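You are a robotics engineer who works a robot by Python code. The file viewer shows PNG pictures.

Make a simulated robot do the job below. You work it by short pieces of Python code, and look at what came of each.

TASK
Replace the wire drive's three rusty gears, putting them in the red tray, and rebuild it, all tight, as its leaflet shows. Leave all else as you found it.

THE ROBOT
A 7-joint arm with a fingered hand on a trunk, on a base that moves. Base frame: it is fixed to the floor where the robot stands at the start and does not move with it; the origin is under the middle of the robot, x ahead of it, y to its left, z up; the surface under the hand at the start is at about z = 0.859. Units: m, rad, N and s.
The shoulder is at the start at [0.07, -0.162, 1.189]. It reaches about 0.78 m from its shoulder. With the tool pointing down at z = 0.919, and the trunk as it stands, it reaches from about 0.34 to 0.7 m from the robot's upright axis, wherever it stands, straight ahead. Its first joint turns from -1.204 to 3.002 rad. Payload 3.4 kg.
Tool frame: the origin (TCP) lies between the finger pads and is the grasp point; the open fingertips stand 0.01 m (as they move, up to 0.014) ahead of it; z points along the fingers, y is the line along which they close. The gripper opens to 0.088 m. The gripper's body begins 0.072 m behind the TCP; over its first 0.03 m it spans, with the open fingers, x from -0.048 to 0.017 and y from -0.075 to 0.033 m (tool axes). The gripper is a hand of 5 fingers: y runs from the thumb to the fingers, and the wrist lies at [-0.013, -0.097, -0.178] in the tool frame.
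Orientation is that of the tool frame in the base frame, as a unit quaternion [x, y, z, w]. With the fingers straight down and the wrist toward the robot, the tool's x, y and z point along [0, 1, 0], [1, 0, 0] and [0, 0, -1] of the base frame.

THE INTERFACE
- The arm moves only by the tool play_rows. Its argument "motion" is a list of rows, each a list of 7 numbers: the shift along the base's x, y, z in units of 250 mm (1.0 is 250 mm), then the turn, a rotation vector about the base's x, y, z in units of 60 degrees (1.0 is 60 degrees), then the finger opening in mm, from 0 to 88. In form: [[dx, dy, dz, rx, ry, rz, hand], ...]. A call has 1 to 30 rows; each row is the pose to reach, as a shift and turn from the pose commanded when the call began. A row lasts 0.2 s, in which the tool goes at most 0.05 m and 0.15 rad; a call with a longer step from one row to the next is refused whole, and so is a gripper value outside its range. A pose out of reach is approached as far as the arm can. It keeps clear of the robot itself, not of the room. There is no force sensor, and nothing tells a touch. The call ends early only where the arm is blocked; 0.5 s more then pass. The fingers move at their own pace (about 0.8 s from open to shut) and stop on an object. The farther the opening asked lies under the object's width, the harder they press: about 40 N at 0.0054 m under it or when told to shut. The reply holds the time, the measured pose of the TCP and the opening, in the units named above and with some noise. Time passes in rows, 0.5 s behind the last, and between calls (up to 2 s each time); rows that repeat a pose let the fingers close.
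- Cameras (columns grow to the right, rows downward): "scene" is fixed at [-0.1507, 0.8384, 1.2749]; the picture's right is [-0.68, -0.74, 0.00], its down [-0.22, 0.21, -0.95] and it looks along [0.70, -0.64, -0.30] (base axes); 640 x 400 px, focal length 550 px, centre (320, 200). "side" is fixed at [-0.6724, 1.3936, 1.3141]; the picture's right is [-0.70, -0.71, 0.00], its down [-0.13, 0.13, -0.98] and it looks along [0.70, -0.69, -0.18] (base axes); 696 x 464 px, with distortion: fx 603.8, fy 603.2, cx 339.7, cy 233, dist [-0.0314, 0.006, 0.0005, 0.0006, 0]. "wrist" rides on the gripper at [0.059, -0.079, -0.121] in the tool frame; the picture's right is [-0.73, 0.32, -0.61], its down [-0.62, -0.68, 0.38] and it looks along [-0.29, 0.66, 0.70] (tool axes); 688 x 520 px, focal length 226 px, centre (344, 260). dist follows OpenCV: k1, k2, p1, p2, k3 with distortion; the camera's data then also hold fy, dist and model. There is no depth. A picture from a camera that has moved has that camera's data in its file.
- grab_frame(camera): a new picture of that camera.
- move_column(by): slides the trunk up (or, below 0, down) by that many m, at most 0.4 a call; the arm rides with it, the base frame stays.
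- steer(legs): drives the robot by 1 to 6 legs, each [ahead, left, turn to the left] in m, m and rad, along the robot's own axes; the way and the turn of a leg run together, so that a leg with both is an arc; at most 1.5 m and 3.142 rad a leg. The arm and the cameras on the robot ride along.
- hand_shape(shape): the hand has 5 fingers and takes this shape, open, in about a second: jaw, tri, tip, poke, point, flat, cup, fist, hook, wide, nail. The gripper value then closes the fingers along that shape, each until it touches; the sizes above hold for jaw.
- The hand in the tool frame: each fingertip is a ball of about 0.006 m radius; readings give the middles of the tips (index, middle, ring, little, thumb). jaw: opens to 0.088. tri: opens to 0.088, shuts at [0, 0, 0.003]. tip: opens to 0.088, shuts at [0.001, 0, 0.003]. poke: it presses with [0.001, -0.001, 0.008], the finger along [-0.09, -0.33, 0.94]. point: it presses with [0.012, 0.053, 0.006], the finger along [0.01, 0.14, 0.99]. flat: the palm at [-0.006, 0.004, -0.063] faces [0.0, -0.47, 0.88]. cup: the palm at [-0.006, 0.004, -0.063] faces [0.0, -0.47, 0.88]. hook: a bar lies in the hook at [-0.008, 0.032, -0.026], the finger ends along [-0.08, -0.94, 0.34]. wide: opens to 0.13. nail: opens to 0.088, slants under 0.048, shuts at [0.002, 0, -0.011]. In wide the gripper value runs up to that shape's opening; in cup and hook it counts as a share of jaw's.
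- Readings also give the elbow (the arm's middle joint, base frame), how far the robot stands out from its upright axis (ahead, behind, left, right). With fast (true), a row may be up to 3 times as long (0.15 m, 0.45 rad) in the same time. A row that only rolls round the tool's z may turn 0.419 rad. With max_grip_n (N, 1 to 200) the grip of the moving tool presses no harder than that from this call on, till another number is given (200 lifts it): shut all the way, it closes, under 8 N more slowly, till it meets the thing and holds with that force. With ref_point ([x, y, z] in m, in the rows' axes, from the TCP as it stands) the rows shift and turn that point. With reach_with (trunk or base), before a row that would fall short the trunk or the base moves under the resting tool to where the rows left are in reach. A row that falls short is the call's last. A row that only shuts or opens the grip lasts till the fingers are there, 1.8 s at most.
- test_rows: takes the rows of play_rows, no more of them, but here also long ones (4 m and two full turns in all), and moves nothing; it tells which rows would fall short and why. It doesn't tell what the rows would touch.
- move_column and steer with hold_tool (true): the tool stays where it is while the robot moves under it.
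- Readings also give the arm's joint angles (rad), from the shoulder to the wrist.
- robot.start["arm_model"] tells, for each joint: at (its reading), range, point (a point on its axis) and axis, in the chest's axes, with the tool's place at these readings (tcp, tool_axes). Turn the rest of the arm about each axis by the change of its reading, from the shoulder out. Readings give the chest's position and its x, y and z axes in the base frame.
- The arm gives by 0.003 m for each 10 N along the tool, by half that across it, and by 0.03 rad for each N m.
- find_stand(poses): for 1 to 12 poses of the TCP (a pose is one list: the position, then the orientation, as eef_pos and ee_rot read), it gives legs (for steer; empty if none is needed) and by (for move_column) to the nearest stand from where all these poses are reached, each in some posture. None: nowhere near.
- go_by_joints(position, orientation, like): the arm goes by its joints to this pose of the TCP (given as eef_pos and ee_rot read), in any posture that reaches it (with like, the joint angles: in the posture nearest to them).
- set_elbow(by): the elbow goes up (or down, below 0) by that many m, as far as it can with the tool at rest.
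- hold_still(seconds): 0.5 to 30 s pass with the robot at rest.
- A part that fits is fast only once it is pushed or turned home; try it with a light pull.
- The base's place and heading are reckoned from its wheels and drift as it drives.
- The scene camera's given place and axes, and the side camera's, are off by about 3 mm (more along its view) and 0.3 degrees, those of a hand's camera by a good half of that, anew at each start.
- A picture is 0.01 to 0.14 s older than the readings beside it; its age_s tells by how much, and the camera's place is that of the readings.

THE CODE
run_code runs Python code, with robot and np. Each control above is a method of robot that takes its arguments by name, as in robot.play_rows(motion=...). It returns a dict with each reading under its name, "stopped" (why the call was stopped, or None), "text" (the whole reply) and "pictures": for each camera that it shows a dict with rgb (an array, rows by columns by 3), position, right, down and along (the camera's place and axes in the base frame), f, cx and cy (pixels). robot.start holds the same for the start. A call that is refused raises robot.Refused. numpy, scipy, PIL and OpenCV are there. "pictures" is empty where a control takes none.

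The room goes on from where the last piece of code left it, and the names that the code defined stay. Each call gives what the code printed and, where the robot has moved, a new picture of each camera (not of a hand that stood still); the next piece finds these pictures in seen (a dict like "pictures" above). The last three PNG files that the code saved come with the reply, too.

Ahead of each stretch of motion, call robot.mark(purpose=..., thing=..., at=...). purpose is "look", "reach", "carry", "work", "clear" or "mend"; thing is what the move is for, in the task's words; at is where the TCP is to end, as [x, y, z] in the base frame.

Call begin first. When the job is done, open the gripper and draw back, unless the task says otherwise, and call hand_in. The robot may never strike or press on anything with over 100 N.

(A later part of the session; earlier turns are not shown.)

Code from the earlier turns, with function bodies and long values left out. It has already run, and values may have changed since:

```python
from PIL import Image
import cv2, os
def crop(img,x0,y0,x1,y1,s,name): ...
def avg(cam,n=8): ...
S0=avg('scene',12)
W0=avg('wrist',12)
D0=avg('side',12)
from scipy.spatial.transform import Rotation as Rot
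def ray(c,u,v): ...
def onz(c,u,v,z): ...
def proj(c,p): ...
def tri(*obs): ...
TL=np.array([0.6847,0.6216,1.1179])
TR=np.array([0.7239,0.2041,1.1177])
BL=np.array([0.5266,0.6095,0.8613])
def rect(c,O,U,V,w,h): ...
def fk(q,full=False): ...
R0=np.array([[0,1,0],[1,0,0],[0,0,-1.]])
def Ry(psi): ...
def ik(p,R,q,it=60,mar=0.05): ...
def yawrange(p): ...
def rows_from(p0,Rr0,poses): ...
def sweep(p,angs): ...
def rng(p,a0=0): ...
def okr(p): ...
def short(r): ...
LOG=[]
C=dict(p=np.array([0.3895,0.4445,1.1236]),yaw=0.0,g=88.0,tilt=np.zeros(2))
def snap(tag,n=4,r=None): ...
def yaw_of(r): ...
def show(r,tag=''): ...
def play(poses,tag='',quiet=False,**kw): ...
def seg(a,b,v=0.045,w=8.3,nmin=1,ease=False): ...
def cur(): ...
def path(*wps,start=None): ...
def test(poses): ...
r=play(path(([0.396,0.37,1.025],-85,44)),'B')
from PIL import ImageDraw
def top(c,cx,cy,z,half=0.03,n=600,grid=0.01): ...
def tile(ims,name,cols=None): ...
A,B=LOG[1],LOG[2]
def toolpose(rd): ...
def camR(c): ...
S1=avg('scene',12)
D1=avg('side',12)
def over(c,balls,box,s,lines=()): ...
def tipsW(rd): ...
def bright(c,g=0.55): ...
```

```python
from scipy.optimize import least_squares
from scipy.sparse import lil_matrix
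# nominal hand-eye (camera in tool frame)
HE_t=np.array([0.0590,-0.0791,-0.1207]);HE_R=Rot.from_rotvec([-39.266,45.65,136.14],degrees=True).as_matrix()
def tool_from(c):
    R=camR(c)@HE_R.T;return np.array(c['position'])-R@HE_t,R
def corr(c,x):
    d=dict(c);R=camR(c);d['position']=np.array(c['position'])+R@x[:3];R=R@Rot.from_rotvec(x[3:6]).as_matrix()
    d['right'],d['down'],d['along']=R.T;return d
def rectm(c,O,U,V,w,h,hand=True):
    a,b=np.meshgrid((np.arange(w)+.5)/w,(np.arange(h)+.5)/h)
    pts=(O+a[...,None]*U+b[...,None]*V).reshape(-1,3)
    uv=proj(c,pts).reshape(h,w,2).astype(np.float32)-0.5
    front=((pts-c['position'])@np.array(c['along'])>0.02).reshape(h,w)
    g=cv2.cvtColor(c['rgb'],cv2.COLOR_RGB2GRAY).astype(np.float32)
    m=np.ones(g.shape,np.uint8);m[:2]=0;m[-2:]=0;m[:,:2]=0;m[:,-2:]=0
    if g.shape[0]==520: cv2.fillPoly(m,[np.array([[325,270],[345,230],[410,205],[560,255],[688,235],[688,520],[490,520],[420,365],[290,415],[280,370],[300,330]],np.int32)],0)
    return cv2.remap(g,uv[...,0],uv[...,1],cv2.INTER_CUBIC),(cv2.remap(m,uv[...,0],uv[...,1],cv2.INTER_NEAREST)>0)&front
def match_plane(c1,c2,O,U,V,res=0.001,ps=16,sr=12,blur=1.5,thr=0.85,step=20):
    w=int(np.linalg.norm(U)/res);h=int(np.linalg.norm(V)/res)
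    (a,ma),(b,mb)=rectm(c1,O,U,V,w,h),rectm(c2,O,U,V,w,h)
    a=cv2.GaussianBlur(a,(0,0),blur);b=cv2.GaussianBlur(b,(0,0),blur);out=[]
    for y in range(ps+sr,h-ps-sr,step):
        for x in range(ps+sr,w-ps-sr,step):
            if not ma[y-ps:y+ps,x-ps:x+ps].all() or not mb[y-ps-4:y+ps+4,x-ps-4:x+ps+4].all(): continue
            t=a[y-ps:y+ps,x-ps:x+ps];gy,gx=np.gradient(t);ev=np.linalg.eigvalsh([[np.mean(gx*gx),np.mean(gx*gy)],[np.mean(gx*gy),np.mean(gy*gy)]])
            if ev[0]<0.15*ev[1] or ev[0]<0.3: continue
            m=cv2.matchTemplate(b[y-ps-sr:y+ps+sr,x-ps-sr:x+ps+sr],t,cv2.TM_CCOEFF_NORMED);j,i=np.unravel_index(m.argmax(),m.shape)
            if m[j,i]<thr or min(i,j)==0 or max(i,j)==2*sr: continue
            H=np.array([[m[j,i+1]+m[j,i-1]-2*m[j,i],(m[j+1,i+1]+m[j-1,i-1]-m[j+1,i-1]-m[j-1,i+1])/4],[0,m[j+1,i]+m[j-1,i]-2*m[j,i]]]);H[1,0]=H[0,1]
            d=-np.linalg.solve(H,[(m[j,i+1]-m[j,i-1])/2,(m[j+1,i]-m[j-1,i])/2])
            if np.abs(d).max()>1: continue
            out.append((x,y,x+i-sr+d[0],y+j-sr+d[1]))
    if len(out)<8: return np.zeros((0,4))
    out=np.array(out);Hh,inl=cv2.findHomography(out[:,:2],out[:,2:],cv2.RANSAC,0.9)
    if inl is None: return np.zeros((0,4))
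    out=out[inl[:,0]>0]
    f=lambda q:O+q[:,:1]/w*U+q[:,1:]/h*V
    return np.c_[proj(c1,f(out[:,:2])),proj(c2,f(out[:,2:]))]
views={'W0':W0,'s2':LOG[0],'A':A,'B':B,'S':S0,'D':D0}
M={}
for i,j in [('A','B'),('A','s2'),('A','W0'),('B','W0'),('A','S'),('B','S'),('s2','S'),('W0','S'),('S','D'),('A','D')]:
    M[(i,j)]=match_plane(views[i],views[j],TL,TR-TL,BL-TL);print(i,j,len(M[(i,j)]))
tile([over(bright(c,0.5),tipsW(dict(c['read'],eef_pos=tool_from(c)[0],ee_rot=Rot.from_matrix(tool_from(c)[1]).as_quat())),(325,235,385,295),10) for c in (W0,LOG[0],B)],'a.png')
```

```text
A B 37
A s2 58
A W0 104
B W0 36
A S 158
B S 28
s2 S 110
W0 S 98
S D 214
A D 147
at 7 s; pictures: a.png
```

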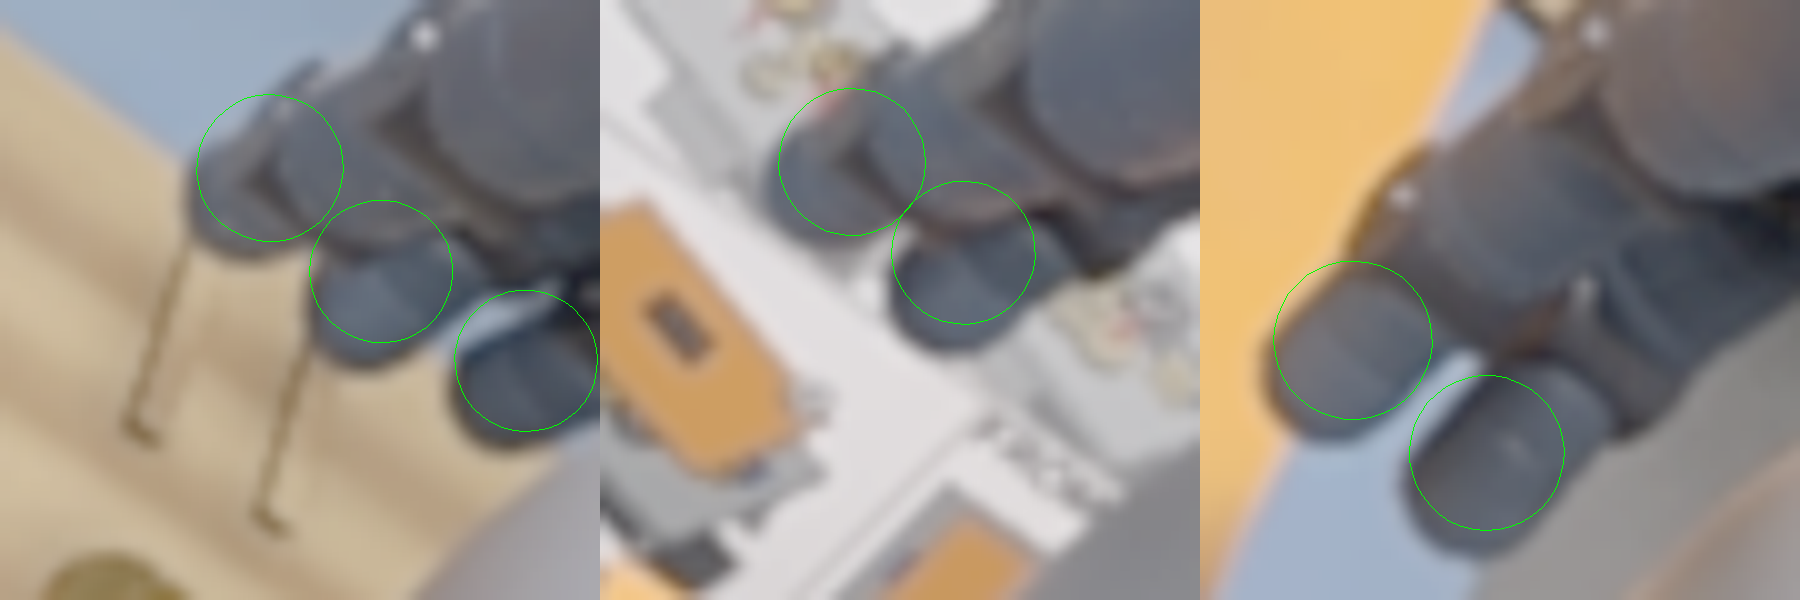

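```python
def rays(c,uv):
    uv=np.atleast_2d(np.asarray(uv,float));fy=c.get('fy',c['f'])
    if 'dist' in c:
        K=np.array([[c['f'],0,c['cx']],[0,fy,c['cy']],[0,0,1]]);xy=cv2.undistortPoints(uv[:,None,:].copy(),K,np.array(c['dist'],float))[:,0]
    else: xy=(uv-[c['cx'],c['cy']])/[c['f'],fy]
    return np.c_[xy,np.ones(len(xy))]@camR(c).T
nrm=np.cross(TR-TL,BL-TL);nrm/=np.linalg.norm(nrm);Uu=(TR-TL)/np.linalg.norm(TR-TL);Vv=np.cross(nrm,Uu);Pc=(TR+BL)/2
wv=['W0','s2','A','B']
PTS={'nutL':[('A',298.6,325.8),('B',306.9,313.4),('S',230+597/8,180+462/8),('D',180+689/4.5,220+143/4.5)],
 'nutR':[('B',305.5,150.7),('W0',738/3.5,662/3.5),('S',230+800/8,180+152/8),('D',180+745/4.5,220+77/4.5)],
 'cFL':[('A',255.5,239),('B',160.5,255.5),('s2',326.5,291.5),('W0',52,77.1),('S',230+133/8,180+438/8),('D',180+535/4.5,220+150/4.5)],
 'cNR':[('B',363.5,213.5),('W0',162,267.1),('s2',405,421.5),('S',230+1247/8,180+316/8),('D',180+897/4.5,220+121/4.5)]}
P0={k:tri(*[(views[n],u,v) for n,u,v in o])[0] for k,o in PTS.items()}
pB,RB=tool_from(B);tipB=np.array([pB+RB@np.array(t) for t in B['read']['fingertips']])[[0,1,4]]
def cams(x):
    cs={}
    for k,n in enumerate(wv): cs[n]=corr(corr(views[n],x[0:6]),x[21+6*k:27+6*k])
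    cs['S']=corr(S0,x[6:12]);cs['D']=corr(D0,x[12:18]);return cs
def res(x):
    cs=cams(x);n=nrm+x[18]*Uu+x[19]*Vv;p=Pc+x[20]*nrm;out=[]
    for (i,j),m in M.items():
        d=rays(cs[i],m[:,:2]);o=cs[i]['position'];X=o+d*(((p-o)@n)/(d@n))[:,None]
        out.append(((proj(cs[j],X)-m[:,2:])/0.3/np.sqrt(max(1,len(m)/30))).ravel())
    for k,(nm,o) in enumerate(PTS.items()):
        X=P0[nm]+x[45+3*k:48+3*k]
        for nn,u,v in o: out.append((proj(cs[nn],X)-[u,v])/0.6)
    out.append(((proj(corr(B,x[:6]),tipB[:2])-proj(B,tipB[:2]))-[-1.2,2.4]).ravel()/1.5)
    out.append(((proj(cs['S'],tipB)-proj(S0,tipB))-[-0.3,-1.0]).ravel()/1.0)
    sig=np.r_[[0.0018]*3,[0.003]*3,[0.003,0.003,0.005],[0.005]*3,[0.003,0.003,0.005],[0.005]*3,1,1,1,[0.003]*3,[0.003]*3,np.tile([0.0003]*3+[0.0008]*3,3),[1]*12]
    out.append(x/sig);return np.concatenate(out)
sol=least_squares(res,np.zeros(57),x_scale=0.002,loss='soft_l1');x=sol.x
cov=np.linalg.inv(sol.jac.T@sol.jac);sd=np.sqrt(np.diag(cov))
print(sol.cost,len(sol.fun));print('he',x[:6]*1000,sd[:6]*1000);print('S',x[6:12]*1000);print('D',x[12:18]*1000);print(x[21:45].reshape(4,6)*1000)
cs=cams(x)
for k,nm in enumerate(PTS): X=P0[nm]+x[45+3*k:48+3*k];print(nm,X,sd[45+3*k:48+3*k]*1000,[np.round(proj(cs[n],X)-[u,v],1).tolist() for n,u,v in PTS[nm]])
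XH=x[:6].copy();XS=x[6:12].copy();XD=x[12:18].copy()
```

```text
59.136306621633935 2085
he [ 0.5923 -2.092   1.1325 -0.209   1.2459 -2.66  ] [0.5679 0.5376 0.7993 1.4667 1.4828 1.778 ]
S [ 0.2126 -0.2314 -0.481  -2.3452  0.7508  2.1441]
D [ 0.4285 -0.307  -1.9831 -3.1554  1.2985 -2.5027]
[[ 0.5072 -1.6111 -0.5413  0.114  -0.358   0.1374]
 [ 0.1161  0.0317  0.2062 -0.2602  0.6699 -0.0012]
 [-0.3555 -0.0272 -1.3834  0.7038 -0.8044 -0.2697]
 [ 0.1308 -0.0704  0.1868 -0.2675  0.147   0.1071]]
nutL [0.3967 0.3665 0.9863] [0.5818 0.7162 1.1394] [[-0.2, -0.0], [0.2, -0.1], [-0.2, 0.4], [0.2, -0.4]]
nutR [0.502  0.2165 0.9875] [1.0039 1.076  1.0868] [[-0.1, 1.2], [0.5, -0.5], [0.1, -0.3], [0.3, -0.0]]
cFL [0.4986 0.3948 0.9702] [0.6698 0.5771 0.9665] [[-0.7, 0.1], [0.3, -0.2], [-0.2, -0.6], [-0.0, 0.3], [-0.1, -0.4], [-0.5, -0.4]]
cNR [0.4001 0.1878 0.9697] [0.7432 0.9626 1.0238] [[0.1, -0.2], [0.1, -0.2], [-0.3, 0.3], [-0.2, -0.1], [0.3, 0.4]]
at 7 s; pictures: none, as the robot has not moved
```

```python
def W(c): return corr(c,XH)
def circ(tips):
    t=np.array(tips)[[0,1,4]];Aa=np.c_[2*t[:,:2],np.ones(3)];s=np.linalg.solve(Aa,(t[:,:2]**2).sum(1))
    return s[:2],np.sqrt(s[2]+s[0]**2+s[1]**2)-0.006,t[:,2].mean()
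def feel(r,c=None):
    ce,rad,z=circ(r['fingertips']);p,R=tool_from(c) if c is not None else toolpose(r)
    X=p+R@np.r_[ce,z];print('   felt centre tool(mm)',np.round(ce*1000,2),'dia',round(rad*2000,1),'world',X);return X
nL=np.array([0.3967,0.3665,0.9835])
ps=path((nL+[0,0,0.012],-78,44),(nL,-78,42,0.008))
print(test(ps+[(nL,a,42) for a in range(-60,211,15)]))
r=play(ps,'down')
r=play([(nL,-78,0)],'grip',max_grip_n=25);w=snap('gripL',4,r);feel(r,w);print(tool_from(w)[0])
tile([over(W(w),tipsW(r),(260,240,400,380),6),Image.fromarray(robot.grab_frame(camera='scene')['pictures']['scene']['rgb'][190:295,255:360]).resize((840,840),Image.BICUBIC)],'a.png')
```

```text
None
down t=8.5 pos=[0.3964 0.3671 0.9834] err(mm)=[-0.3  0.6 -0.1] yaw=-78.2/-78.0 tilt=[-0.11 -0.01] w=42.5 stop=None
    tips [[6.8, 26.8, 3.0], [-7.4, 27.8, 2.7], [-0.2, -28.8, 2.7]] q [2.14, -0.087, -2.26, 1.895, 1.925, -1.414, 2.993] trunk 0.265
grip t=10.3 pos=[0.3963 0.3666 0.9823] err(mm)=[-0.4  0.1 -1.2] yaw=-78.2/-78.0 tilt=[-0.11 -0.01] w=20.0 stop=None
    tips [[8.1, 16.8, 4.5], [-8.6, 15.5, 3.5], [-1.1, -17.2, 1.2]] q [2.14, -0.087, -2.262, 1.895, 1.923, -1.412, 2.993] trunk 0.265
   felt centre tool(mm) [0.97 0.48] dia 23.6 world [0.3973 0.3673 0.9797]
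[0.3962 0.3676 0.9828]
at 10 s; pictures: scene, wrist, side, a.png
```

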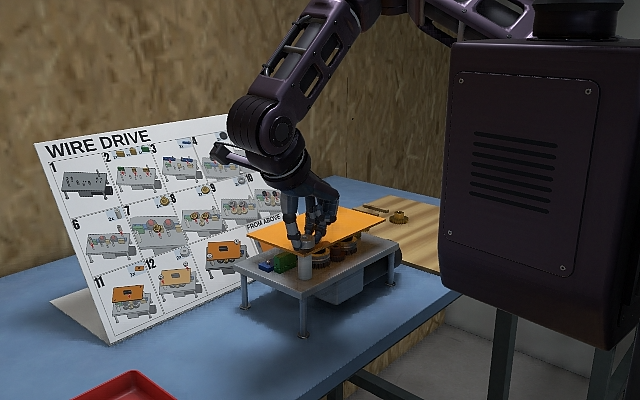

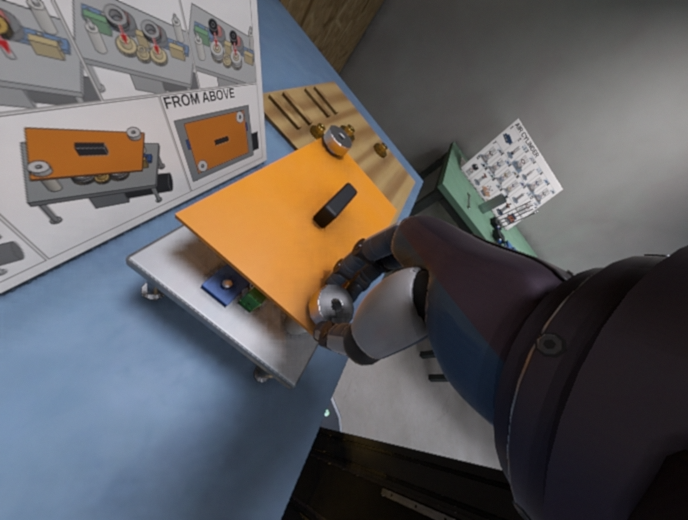

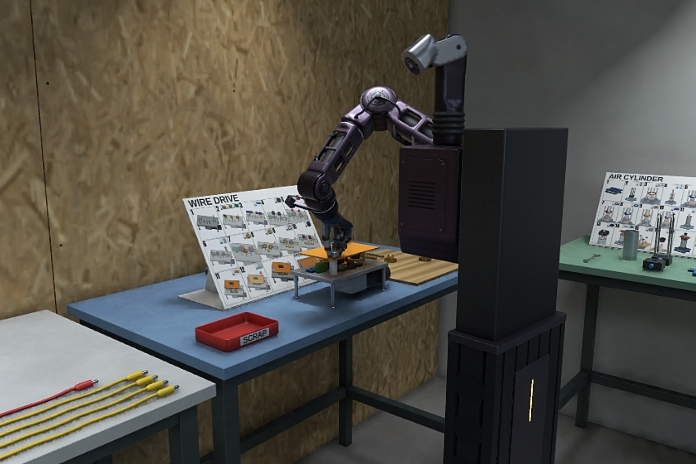

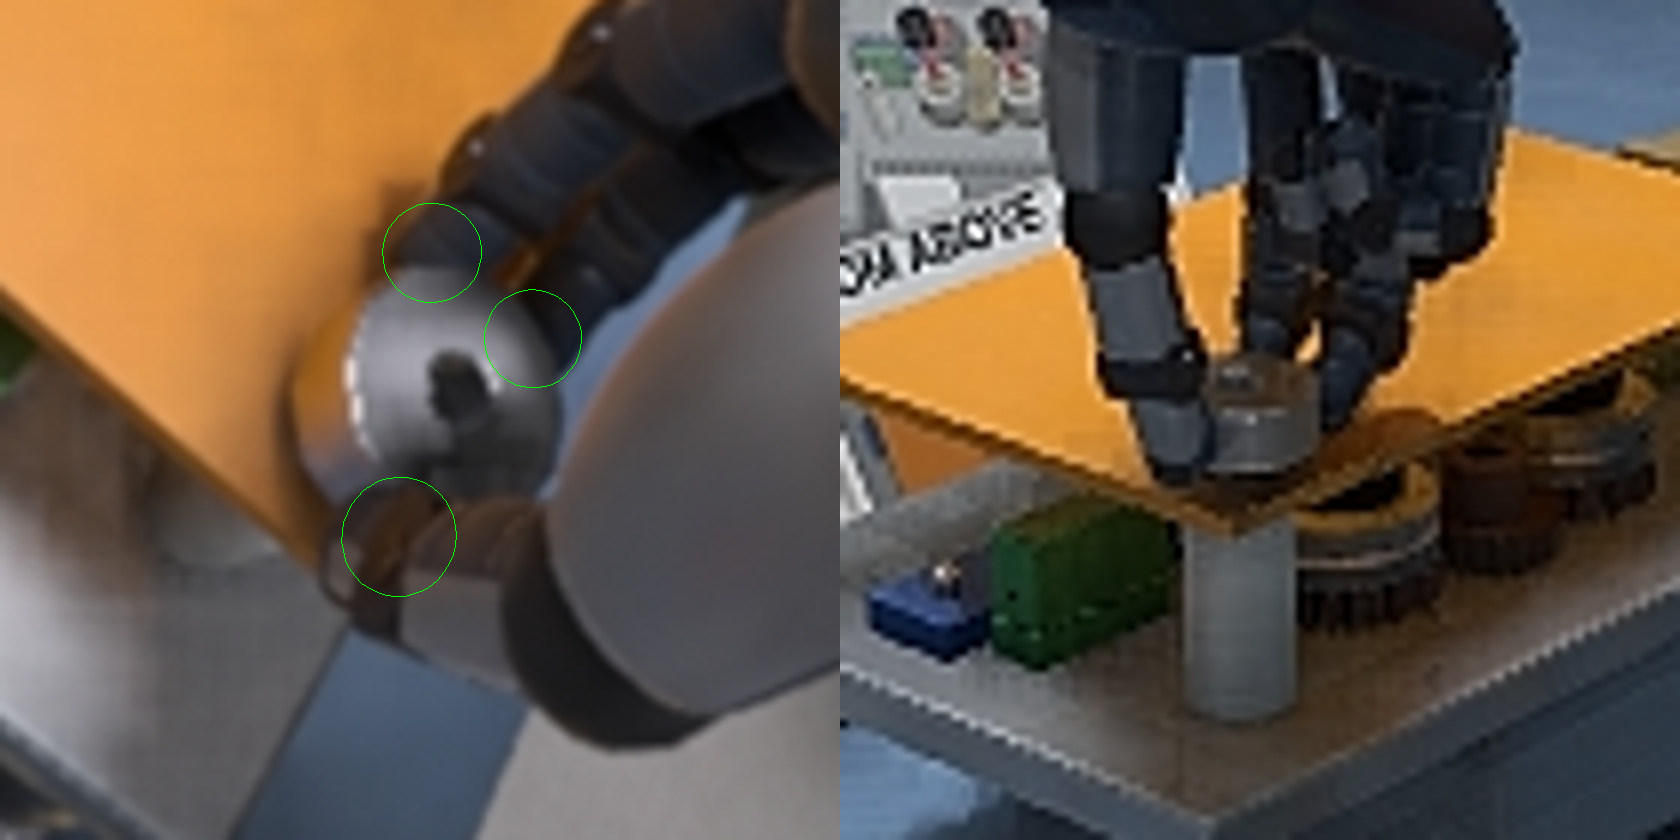

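```python
robot.mark(purpose="work",thing="unscrew left thumb nut",at=list(nL))
r=play(path((nL,-18,0,1,10)),'turn');w=snap('turnL1',4,r);feel(r,w);print(tool_from(w)[0])
def scrop(box=(235,190,405,320),s=6,n=4,g=0.7):
    c=avg('scene',n);x0,y0,x1,y1=box
    return Image.fromarray(bright(c,g)['rgb'][y0:y1,x0:x1]).resize((int((x1-x0)*s),int((y1-y0)*s)),Image.BICUBIC)
def drive_moved(ref=None):
    c=avg('scene',4);ref=ref or S1;out=[]
    for (x0,y0,x1,y1) in [(232,258,262,280),(292,285,318,305),(292,325,316,343),(380,240,402,256)]:
        a=cv2.cvtColor(ref['rgb'][y0:y1,x0:x1],cv2.COLOR_RGB2GRAY).astype(np.float32);b=cv2.cvtColor(c['rgb'][y0-4:y1+4,x0-4:x1+4],cv2.COLOR_RGB2GRAY).astype(np.float32)
        m=cv2.matchTemplate(b,a,cv2.TM_CCOEFF_NORMED);j,i=np.unravel_index(m.argmax(),m.shape)
        if 0<i<8 and 0<j<8:
            out.append((round(float(i-4-(m[j,i+1]-m[j,i-1])/2/(m[j,i+1]+m[j,i-1]-2*m[j,i])),2),round(float(j-4-(m[j+1,i]-m[j-1,i])/2/(m[j+1,i]+m[j-1,i]-2*m[j,i])),2),round(float(m[j,i]),2)))
        else: out.append(None)
    print('   drive shift px',out)
drive_moved()
tile([over(W(w),[],(260,240,400,380),5),scrop((255,190,360,295),6.66)],'a.png')
```

```text
turn t=12.0 pos=[0.3955 0.3664 0.9836] err(mm)=[-1.2 -0.1  0.1] yaw=-18.1/-18.0 tilt=[-0.12 -0.23] w=17.1 stop=None
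    tips [[9.2, 15.6, 4.1], [-6.8, 15.4, 3.7], [-0.1, -17.5, 3.0]] q [2.199, 0.099, -2.278, 2.316, 1.19, -1.208, 2.546] trunk 0.265
   felt centre tool(mm) [ 1.39 -0.06] dia 23.0 world [0.3967 0.3661 0.9804]
[0.3963 0.3648 0.984 ]
   drive shift px [(-0.01, 0.04, 1.0), (0.0, -0.06, 0.96), (0.04, 0.02, 0.84), (-0.05, 0.04, 1.0)]
at 12 s; pictures: scene, wrist, side, a.png
```

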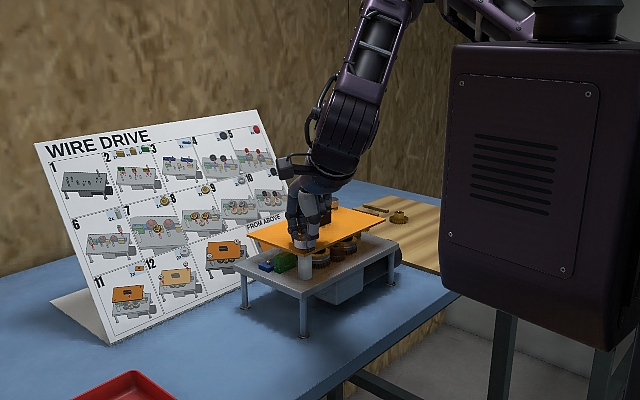

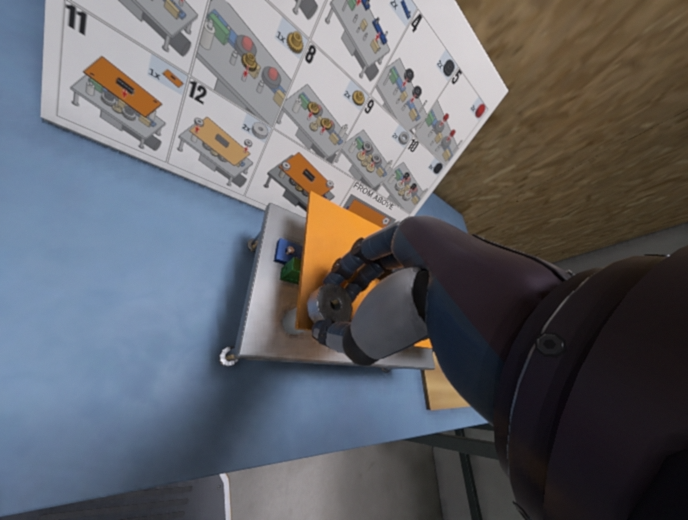

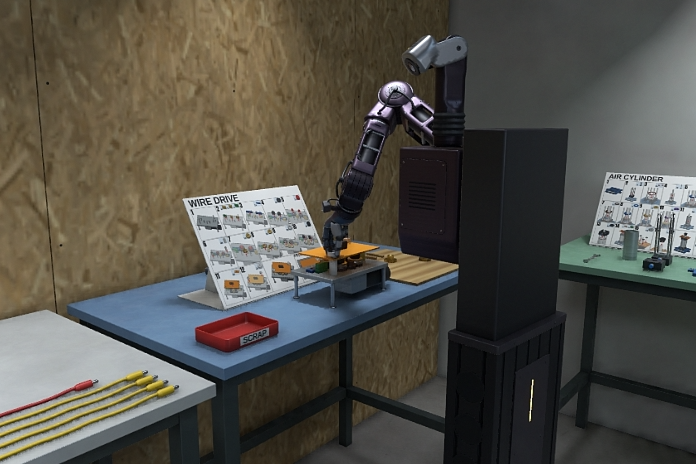

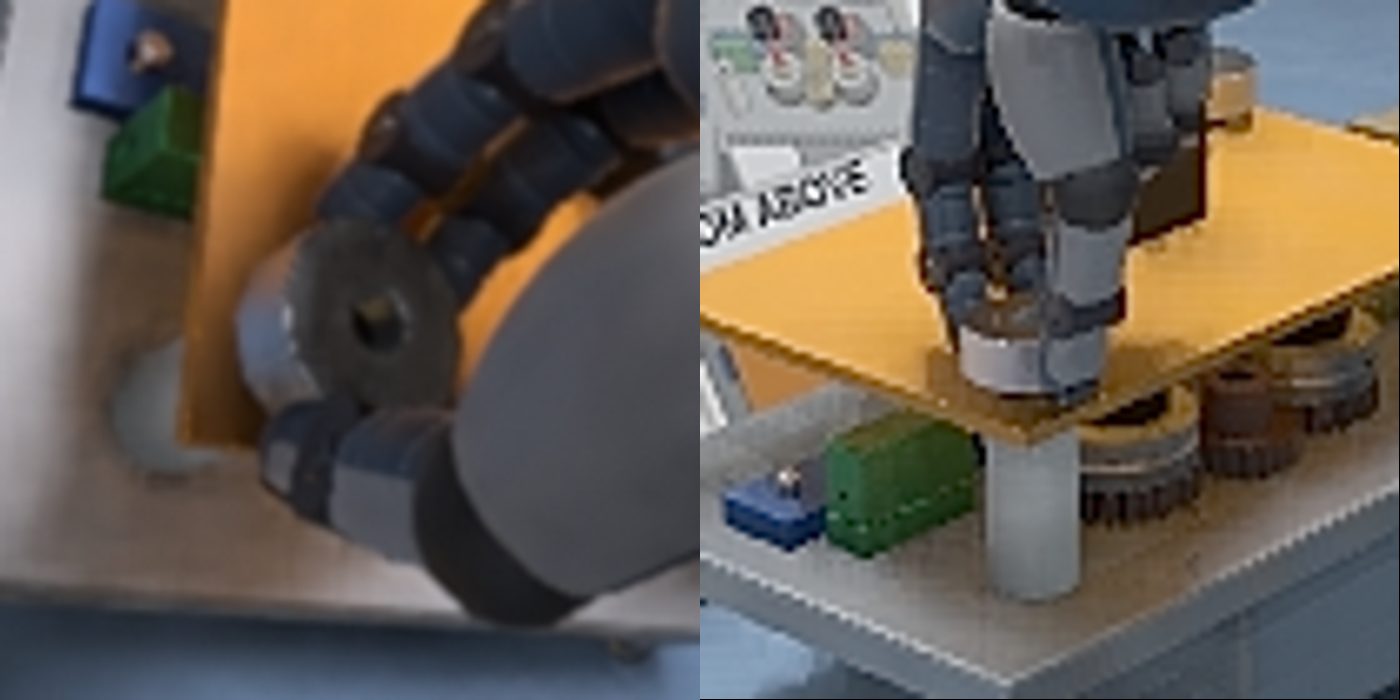

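```python
ps=path((nL+[0,0,0.001],205,0,1,14))
print(test(ps))
r=play(ps,'turn');w=snap('turnL2',4,r);feel(r,w);print(tool_from(w)[0])
drive_moved()
tile([over(W(w),[],(260,240,400,380),5),scrop((255,190,360,295),6.66)],'a.png')
```

```text
None
turn t=15.8 pos=[0.3947 0.3697 0.985 ] err(mm)=[-2.   3.2  0.5] yaw=204.8/205.0 tilt=[ 0.25 -0.03] w=17.1 stop=None
    tips [[6.5, 15.3, 2.4], [-8.2, 13.1, 1.8], [3.4, -18.9, 1.8]] q [2.101, -0.084, -2.496, 1.506, 2.735, -1.408, -2.754] trunk 0.265
   felt centre tool(mm) [ 1.5  -1.49] dia 23.0 world [0.3954 0.3681 0.9834]
[0.3934 0.3688 0.9854]
   drive shift px [(-0.05, 0.06, 0.9), (-0.02, 0.09, 0.96), (0.01, 0.01, 0.94), (-0.05, 0.04, 1.0)]
at 16 s; pictures: scene, wrist, side, a.png
```

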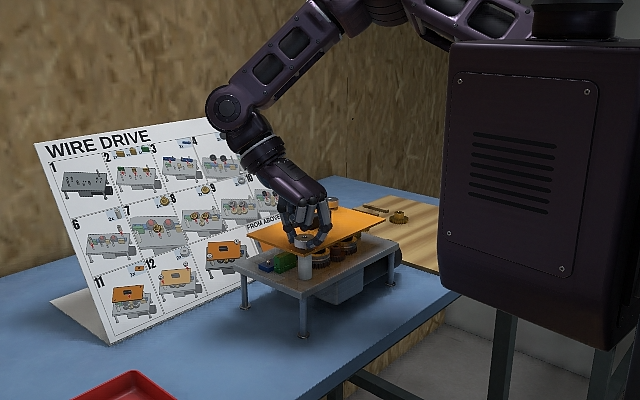

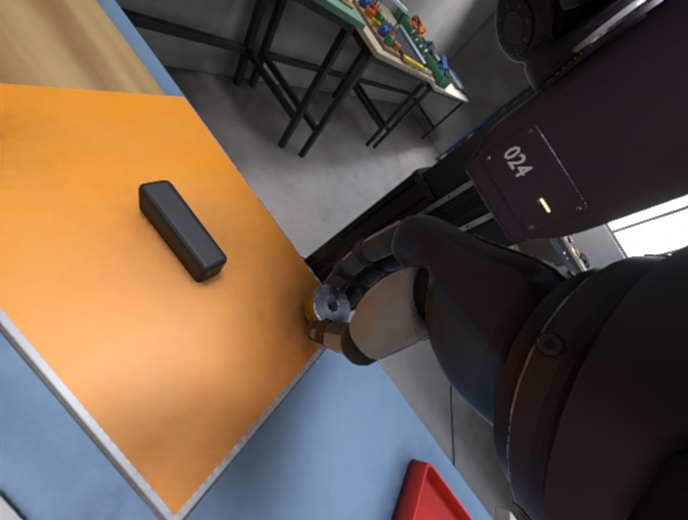

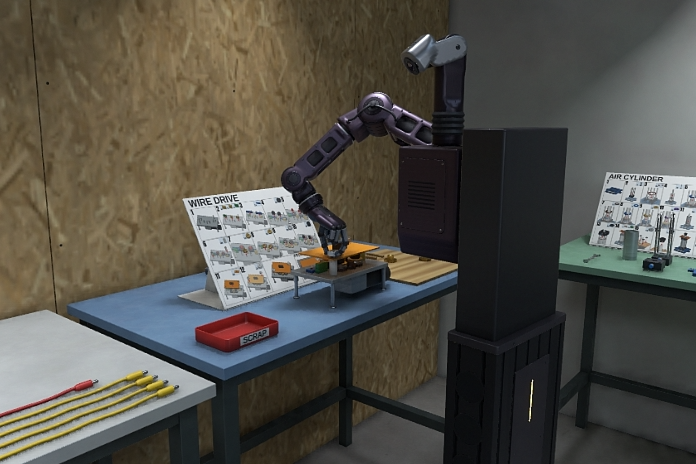

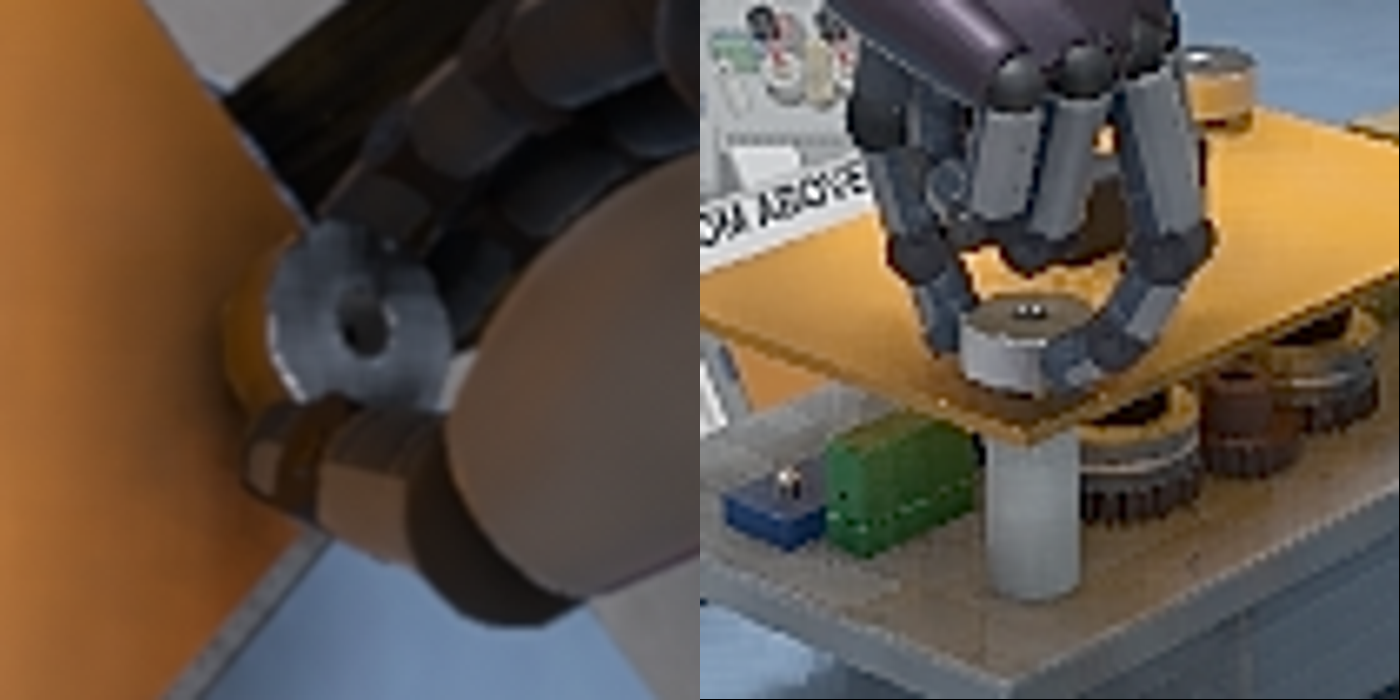

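```python
S2=avg('scene',12)
def sc(c,box,s,g=0.7):
    x0,y0,x1,y1=box;return Image.fromarray(bright(c,g)['rgb'][y0:y1,x0:x1]).resize((int((x1-x0)*s),int((y1-y0)*s)),Image.BICUBIC)
tile([sc(S1,(285,225,325,265),18),sc(S2,(285,225,325,265),18)],'a.png')
for c in(S1,S2): print(c['rgb'][232:256,298:302].mean((1,2)).round())
```

```text
[145. 148. 139.  64.  78.  83.  79.  76.  66. 143. 101. 105. 106. 104.
 104. 109.  96.  16.  39.  38.  35.  58.  66.  67.]
[125. 142.  59.  61.  66.  55.  55.  48.  77. 122. 101. 104. 103. 104.
 105. 116.  36.  25.  34.  32.  29.  52.  66.  66.]
at 16 s; pictures: a.png
```

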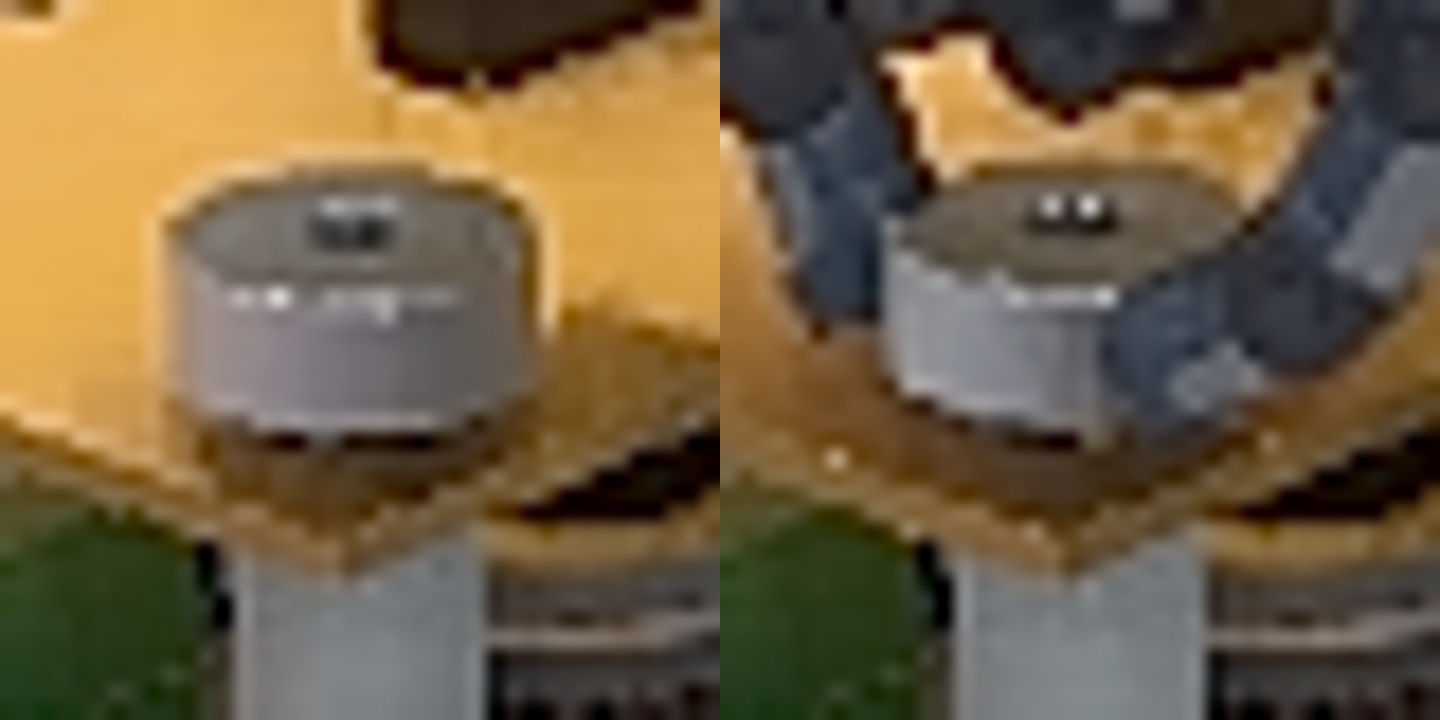

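```python
r=play([(nL+[0,0,0.004],205,0)],'pull');w=snap('pullL',4,r);feel(r,w);print(tool_from(w)[0])
S3=avg('scene',8);print(S3['rgb'][232:256,298:302].mean((1,2)).round());drive_moved()
tile([sc(S2,(285,225,325,265),14),sc(S3,(285,225,325,265),14)],'a.png')
```

```text
pull t=16.5 pos=[0.3954 0.3699 0.9859] err(mm)=[-1.3  3.4 -1.6] yaw=205.0/205.0 tilt=[ 0.35 -0.09] w=16.7 stop=None
    tips [[6.0, 17.0, 3.8], [-7.0, 12.8, 2.8], [4.1, -17.2, 1.4]] q [2.1, -0.082, -2.492, 1.501, 2.735, -1.415, -2.758] trunk 0.265
   felt centre tool(mm) [ 4.33 -0.06] dia 22.3 world [0.398  0.3671 0.9823]
[0.3961 0.371  0.985 ]
[122. 144.  63.  61.  66.  54.  54.  54.  61. 120.  94.  98.  98. 100.
 100. 112.  34.  26.  32.  31.  28.  51.  66.  66.]
   drive shift px [(-0.05, 0.06, 0.89), (0.04, 0.11, 0.95), (0.12, -0.0, 0.88), (-0.05, 0.05, 1.0)]
at 17 s; pictures: scene, wrist, side, a.png
```

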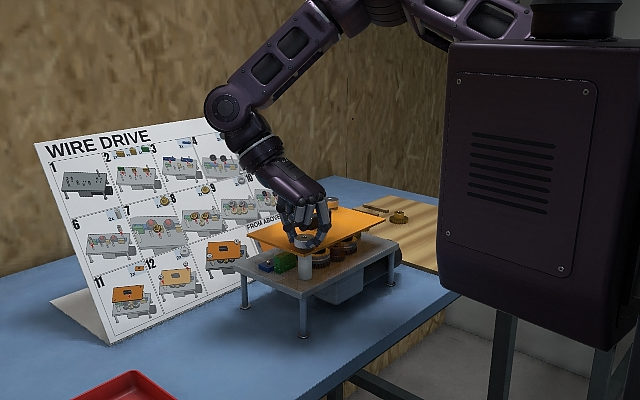

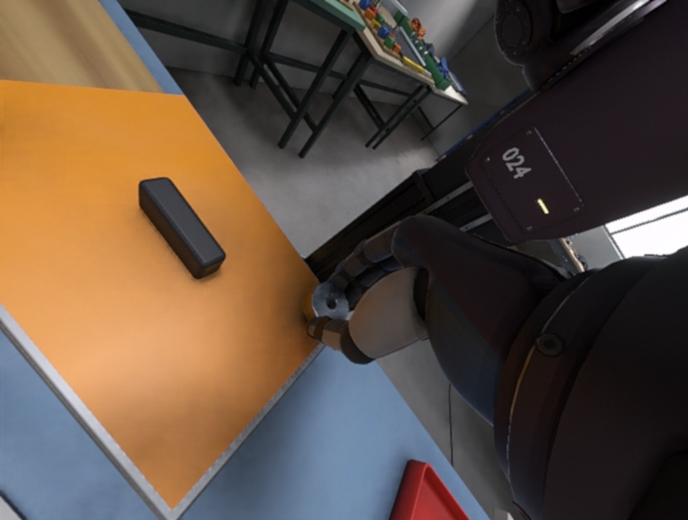

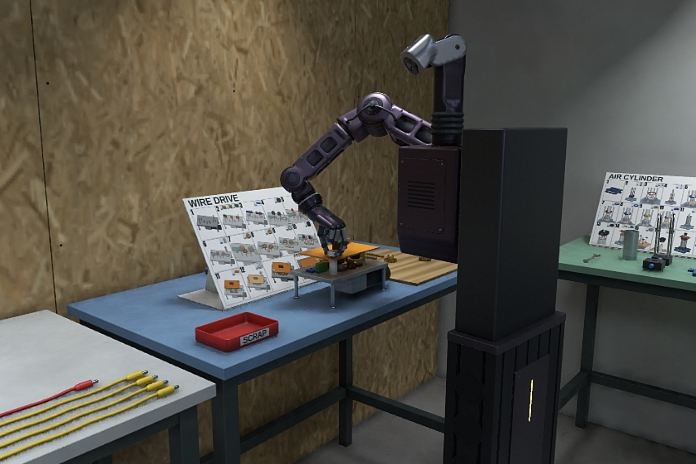

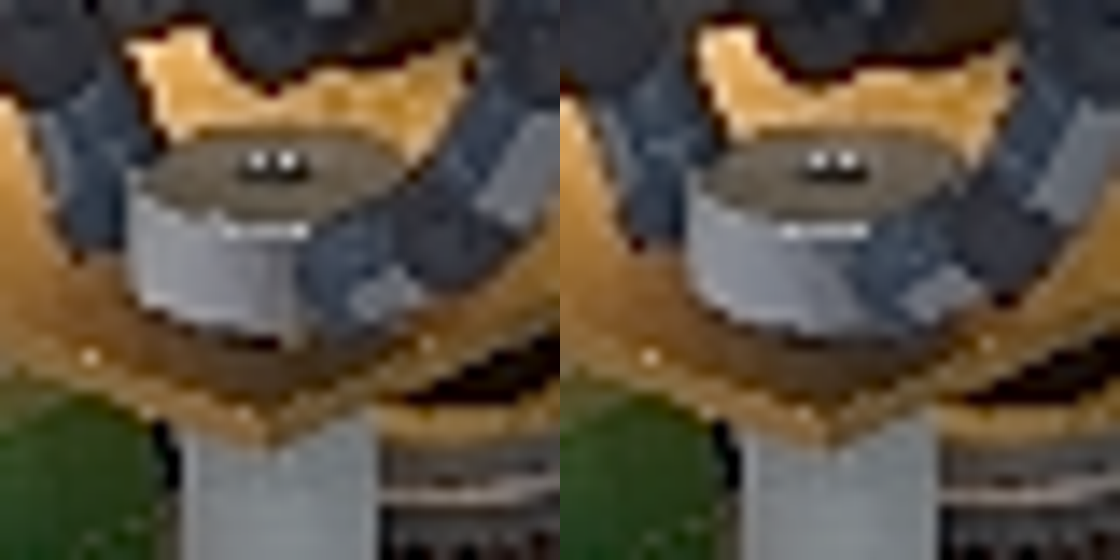

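```python
print(r['text'])
z1=nL+[0,0,0.001]
ps=[(C['p'],205,42)]+path((z1,-70,42,1,20),start=(z1,205,42))
r=play(ps,'back');w=snap('backL',4,r);print(tool_from(w)[0]);print(r['chest position'],r['chest axes'])
tile([top(W(w),0.3967,0.3665,0.9873)],'a.png')
```

```text
time: 16.5
eef_pos: [0.3954, 0.3699, 0.9859]
ee_rot: [0.843, -0.537, -0.003, 0.001]
width: 0.0167
shape: tri
fingertips: [[0.006, 0.017, 0.0038], [-0.007, 0.0128, 0.0028], [-0.0208, -0.004, -0.0552], [-0.031, -0.0045, -0.0601], [0.0041, -0.0172, 0.0014]]
joint angles: [2.1, -0.082, -2.492, 1.501, 2.735, -1.415, -2.758]
elbow: [0.3449, 0.2639, 1.3209]
joints allow a turn about the tool's z of: [2.094, -0.349]
trunk travel left (down, up): [-0.675, 0.265]
robot x, y, heading: [-0.0012, 0.3816, 0.002]
stands out: [0.541, 0.261, 0.261, 0.261]
chest position: [0.0007, 0.3821, 1.1885]
chest axes: [[1.0, -0.0011, -0.0012], [0.0011, 1.0, -0.0007], [0.0012, 0.0007, 1.0]]
Traceback (most recent call last):
  File "code22", line 5, in <module>
    r=play(ps,'back');w=snap('backL',4,r);print(tool_from(w)[0]);print(r['chest position'],r['chest axes'])
  File "code12", line 23, in play
    r=robot.play_rows(motion=rows,**kw)
Refused: row 2 steps farther than a row can; nothing moved
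at 17 s; pictures: scene, wrist, side
```

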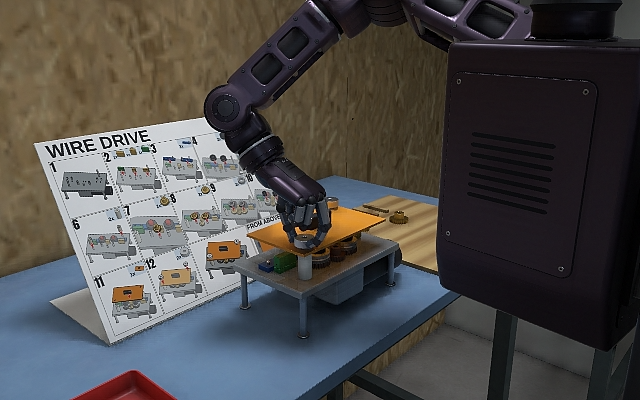

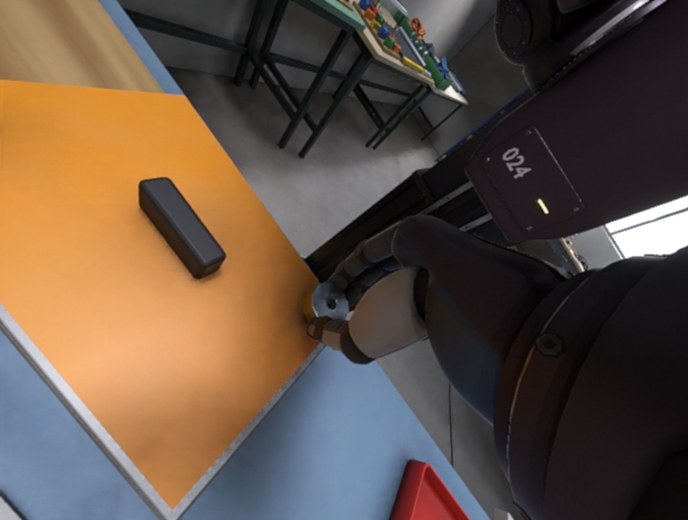

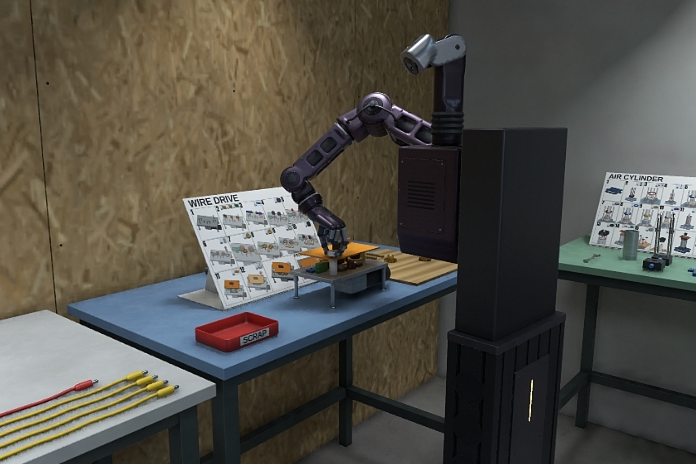

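```python
ps=[(C['p'],205,42),(z1,197,42)]+path((z1,-70,42,1,20),start=(z1,197,42))
r=play(ps,'back');w=snap('backL',4,r);print(tool_from(w)[0]);print(r['chest position'],r['chest axes'])
tile([top(W(w),0.3967,0.3665,0.9873)],'a.png')
```

```text
back t=21.9 pos=[0.3959 0.3671 0.9849] err(mm)=[-0.8  0.6  0.4] yaw=-70.2/-70.0 tilt=[-0.05 -0.36] w=42.2 stop=None
    tips [[7.6, 27.1, 3.9], [-6.8, 26.6, 2.8], [1.7, -27.8, 2.8]] q [2.138, -0.059, -2.234, 1.957, 1.826, -1.41, 2.946] trunk 0.265
[0.3953 0.3669 0.9845]
[-0.0003, 0.3818, 1.1888] [[1.0, -0.0012, -0.0006], [0.0012, 1.0, 0.0003], [0.0006, -0.0003, 1.0]]
at 22 s; pictures: scene, wrist, side, a.png
```

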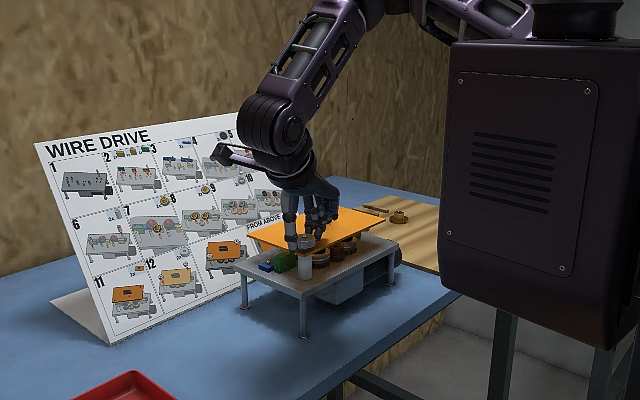

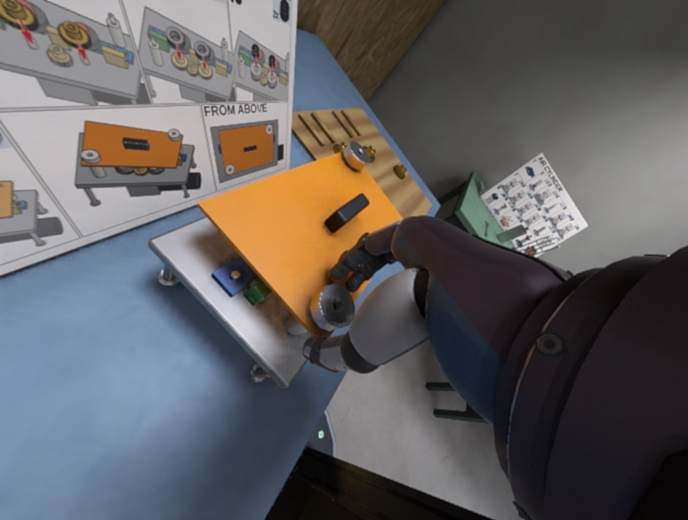

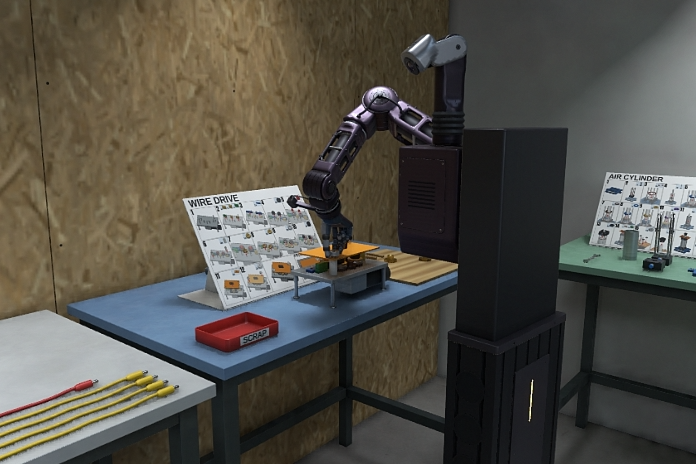

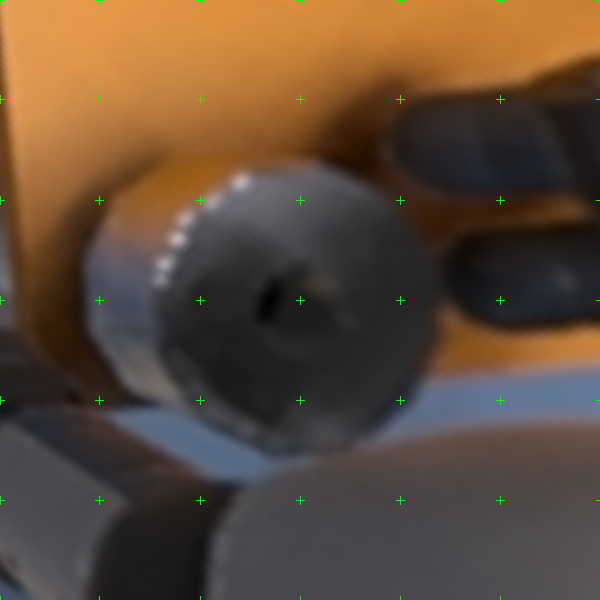

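```python
def stroke(p1,y1,w=14,tag='stroke',pre=(),**kw):
    st=pre[-1] if pre else cur()
    try: return play(list(pre)+path((p1,y1,st[2],1,w),start=st),tag,**kw)
    except robot.Refused as e:
        print('refused',e);return play(list(pre)+path((p1,y1,st[2],1,8.3),start=st),tag,**kw)
r=stroke(nL+[0.0015,-0.0025,0.005],195,pre=[(z1,-70,0)],max_grip_n=20);w=snap('turnL3',4,r);feel(r)
S3=avg('scene',8);print(S3['rgb'][232:256,298:302].mean((1,2)).round());drive_moved()
tile([sc(S2,(285,225,325,265),14),sc(S3,(285,225,325,265),14)],'a.png')
```

```text
stroke t=27.4 pos=[0.398  0.3631 0.9858] err(mm)=[-0.2 -0.9 -2.7] yaw=195.1/195.0 tilt=[ 0.02 -0.16] w=18.3 stop=None
    tips [[7.3, 15.0, 3.0], [-8.0, 17.2, 3.1], [-1.6, -16.4, 1.4]] q [2.07, 0.003, -2.449, 1.504, 2.731, -1.403, -2.609] trunk 0.265
   felt centre tool(mm) [-2.55  0.83] dia 22.5 world [0.3965 0.3653 0.9833]
[100.  58.  52.  57.  55.  55.  52.  54. 137.  90.  98. 101. 100.  99.
 106.  80.  15.  38.  35.  34.  30.  52.  66.  66.]
   drive shift px [(-0.06, 0.07, 0.84), (0.05, 0.12, 0.94), (0.14, 0.01, 0.86), (-0.06, 0.07, 0.99)]
at 27 s; pictures: scene, wrist, side, a.png
```

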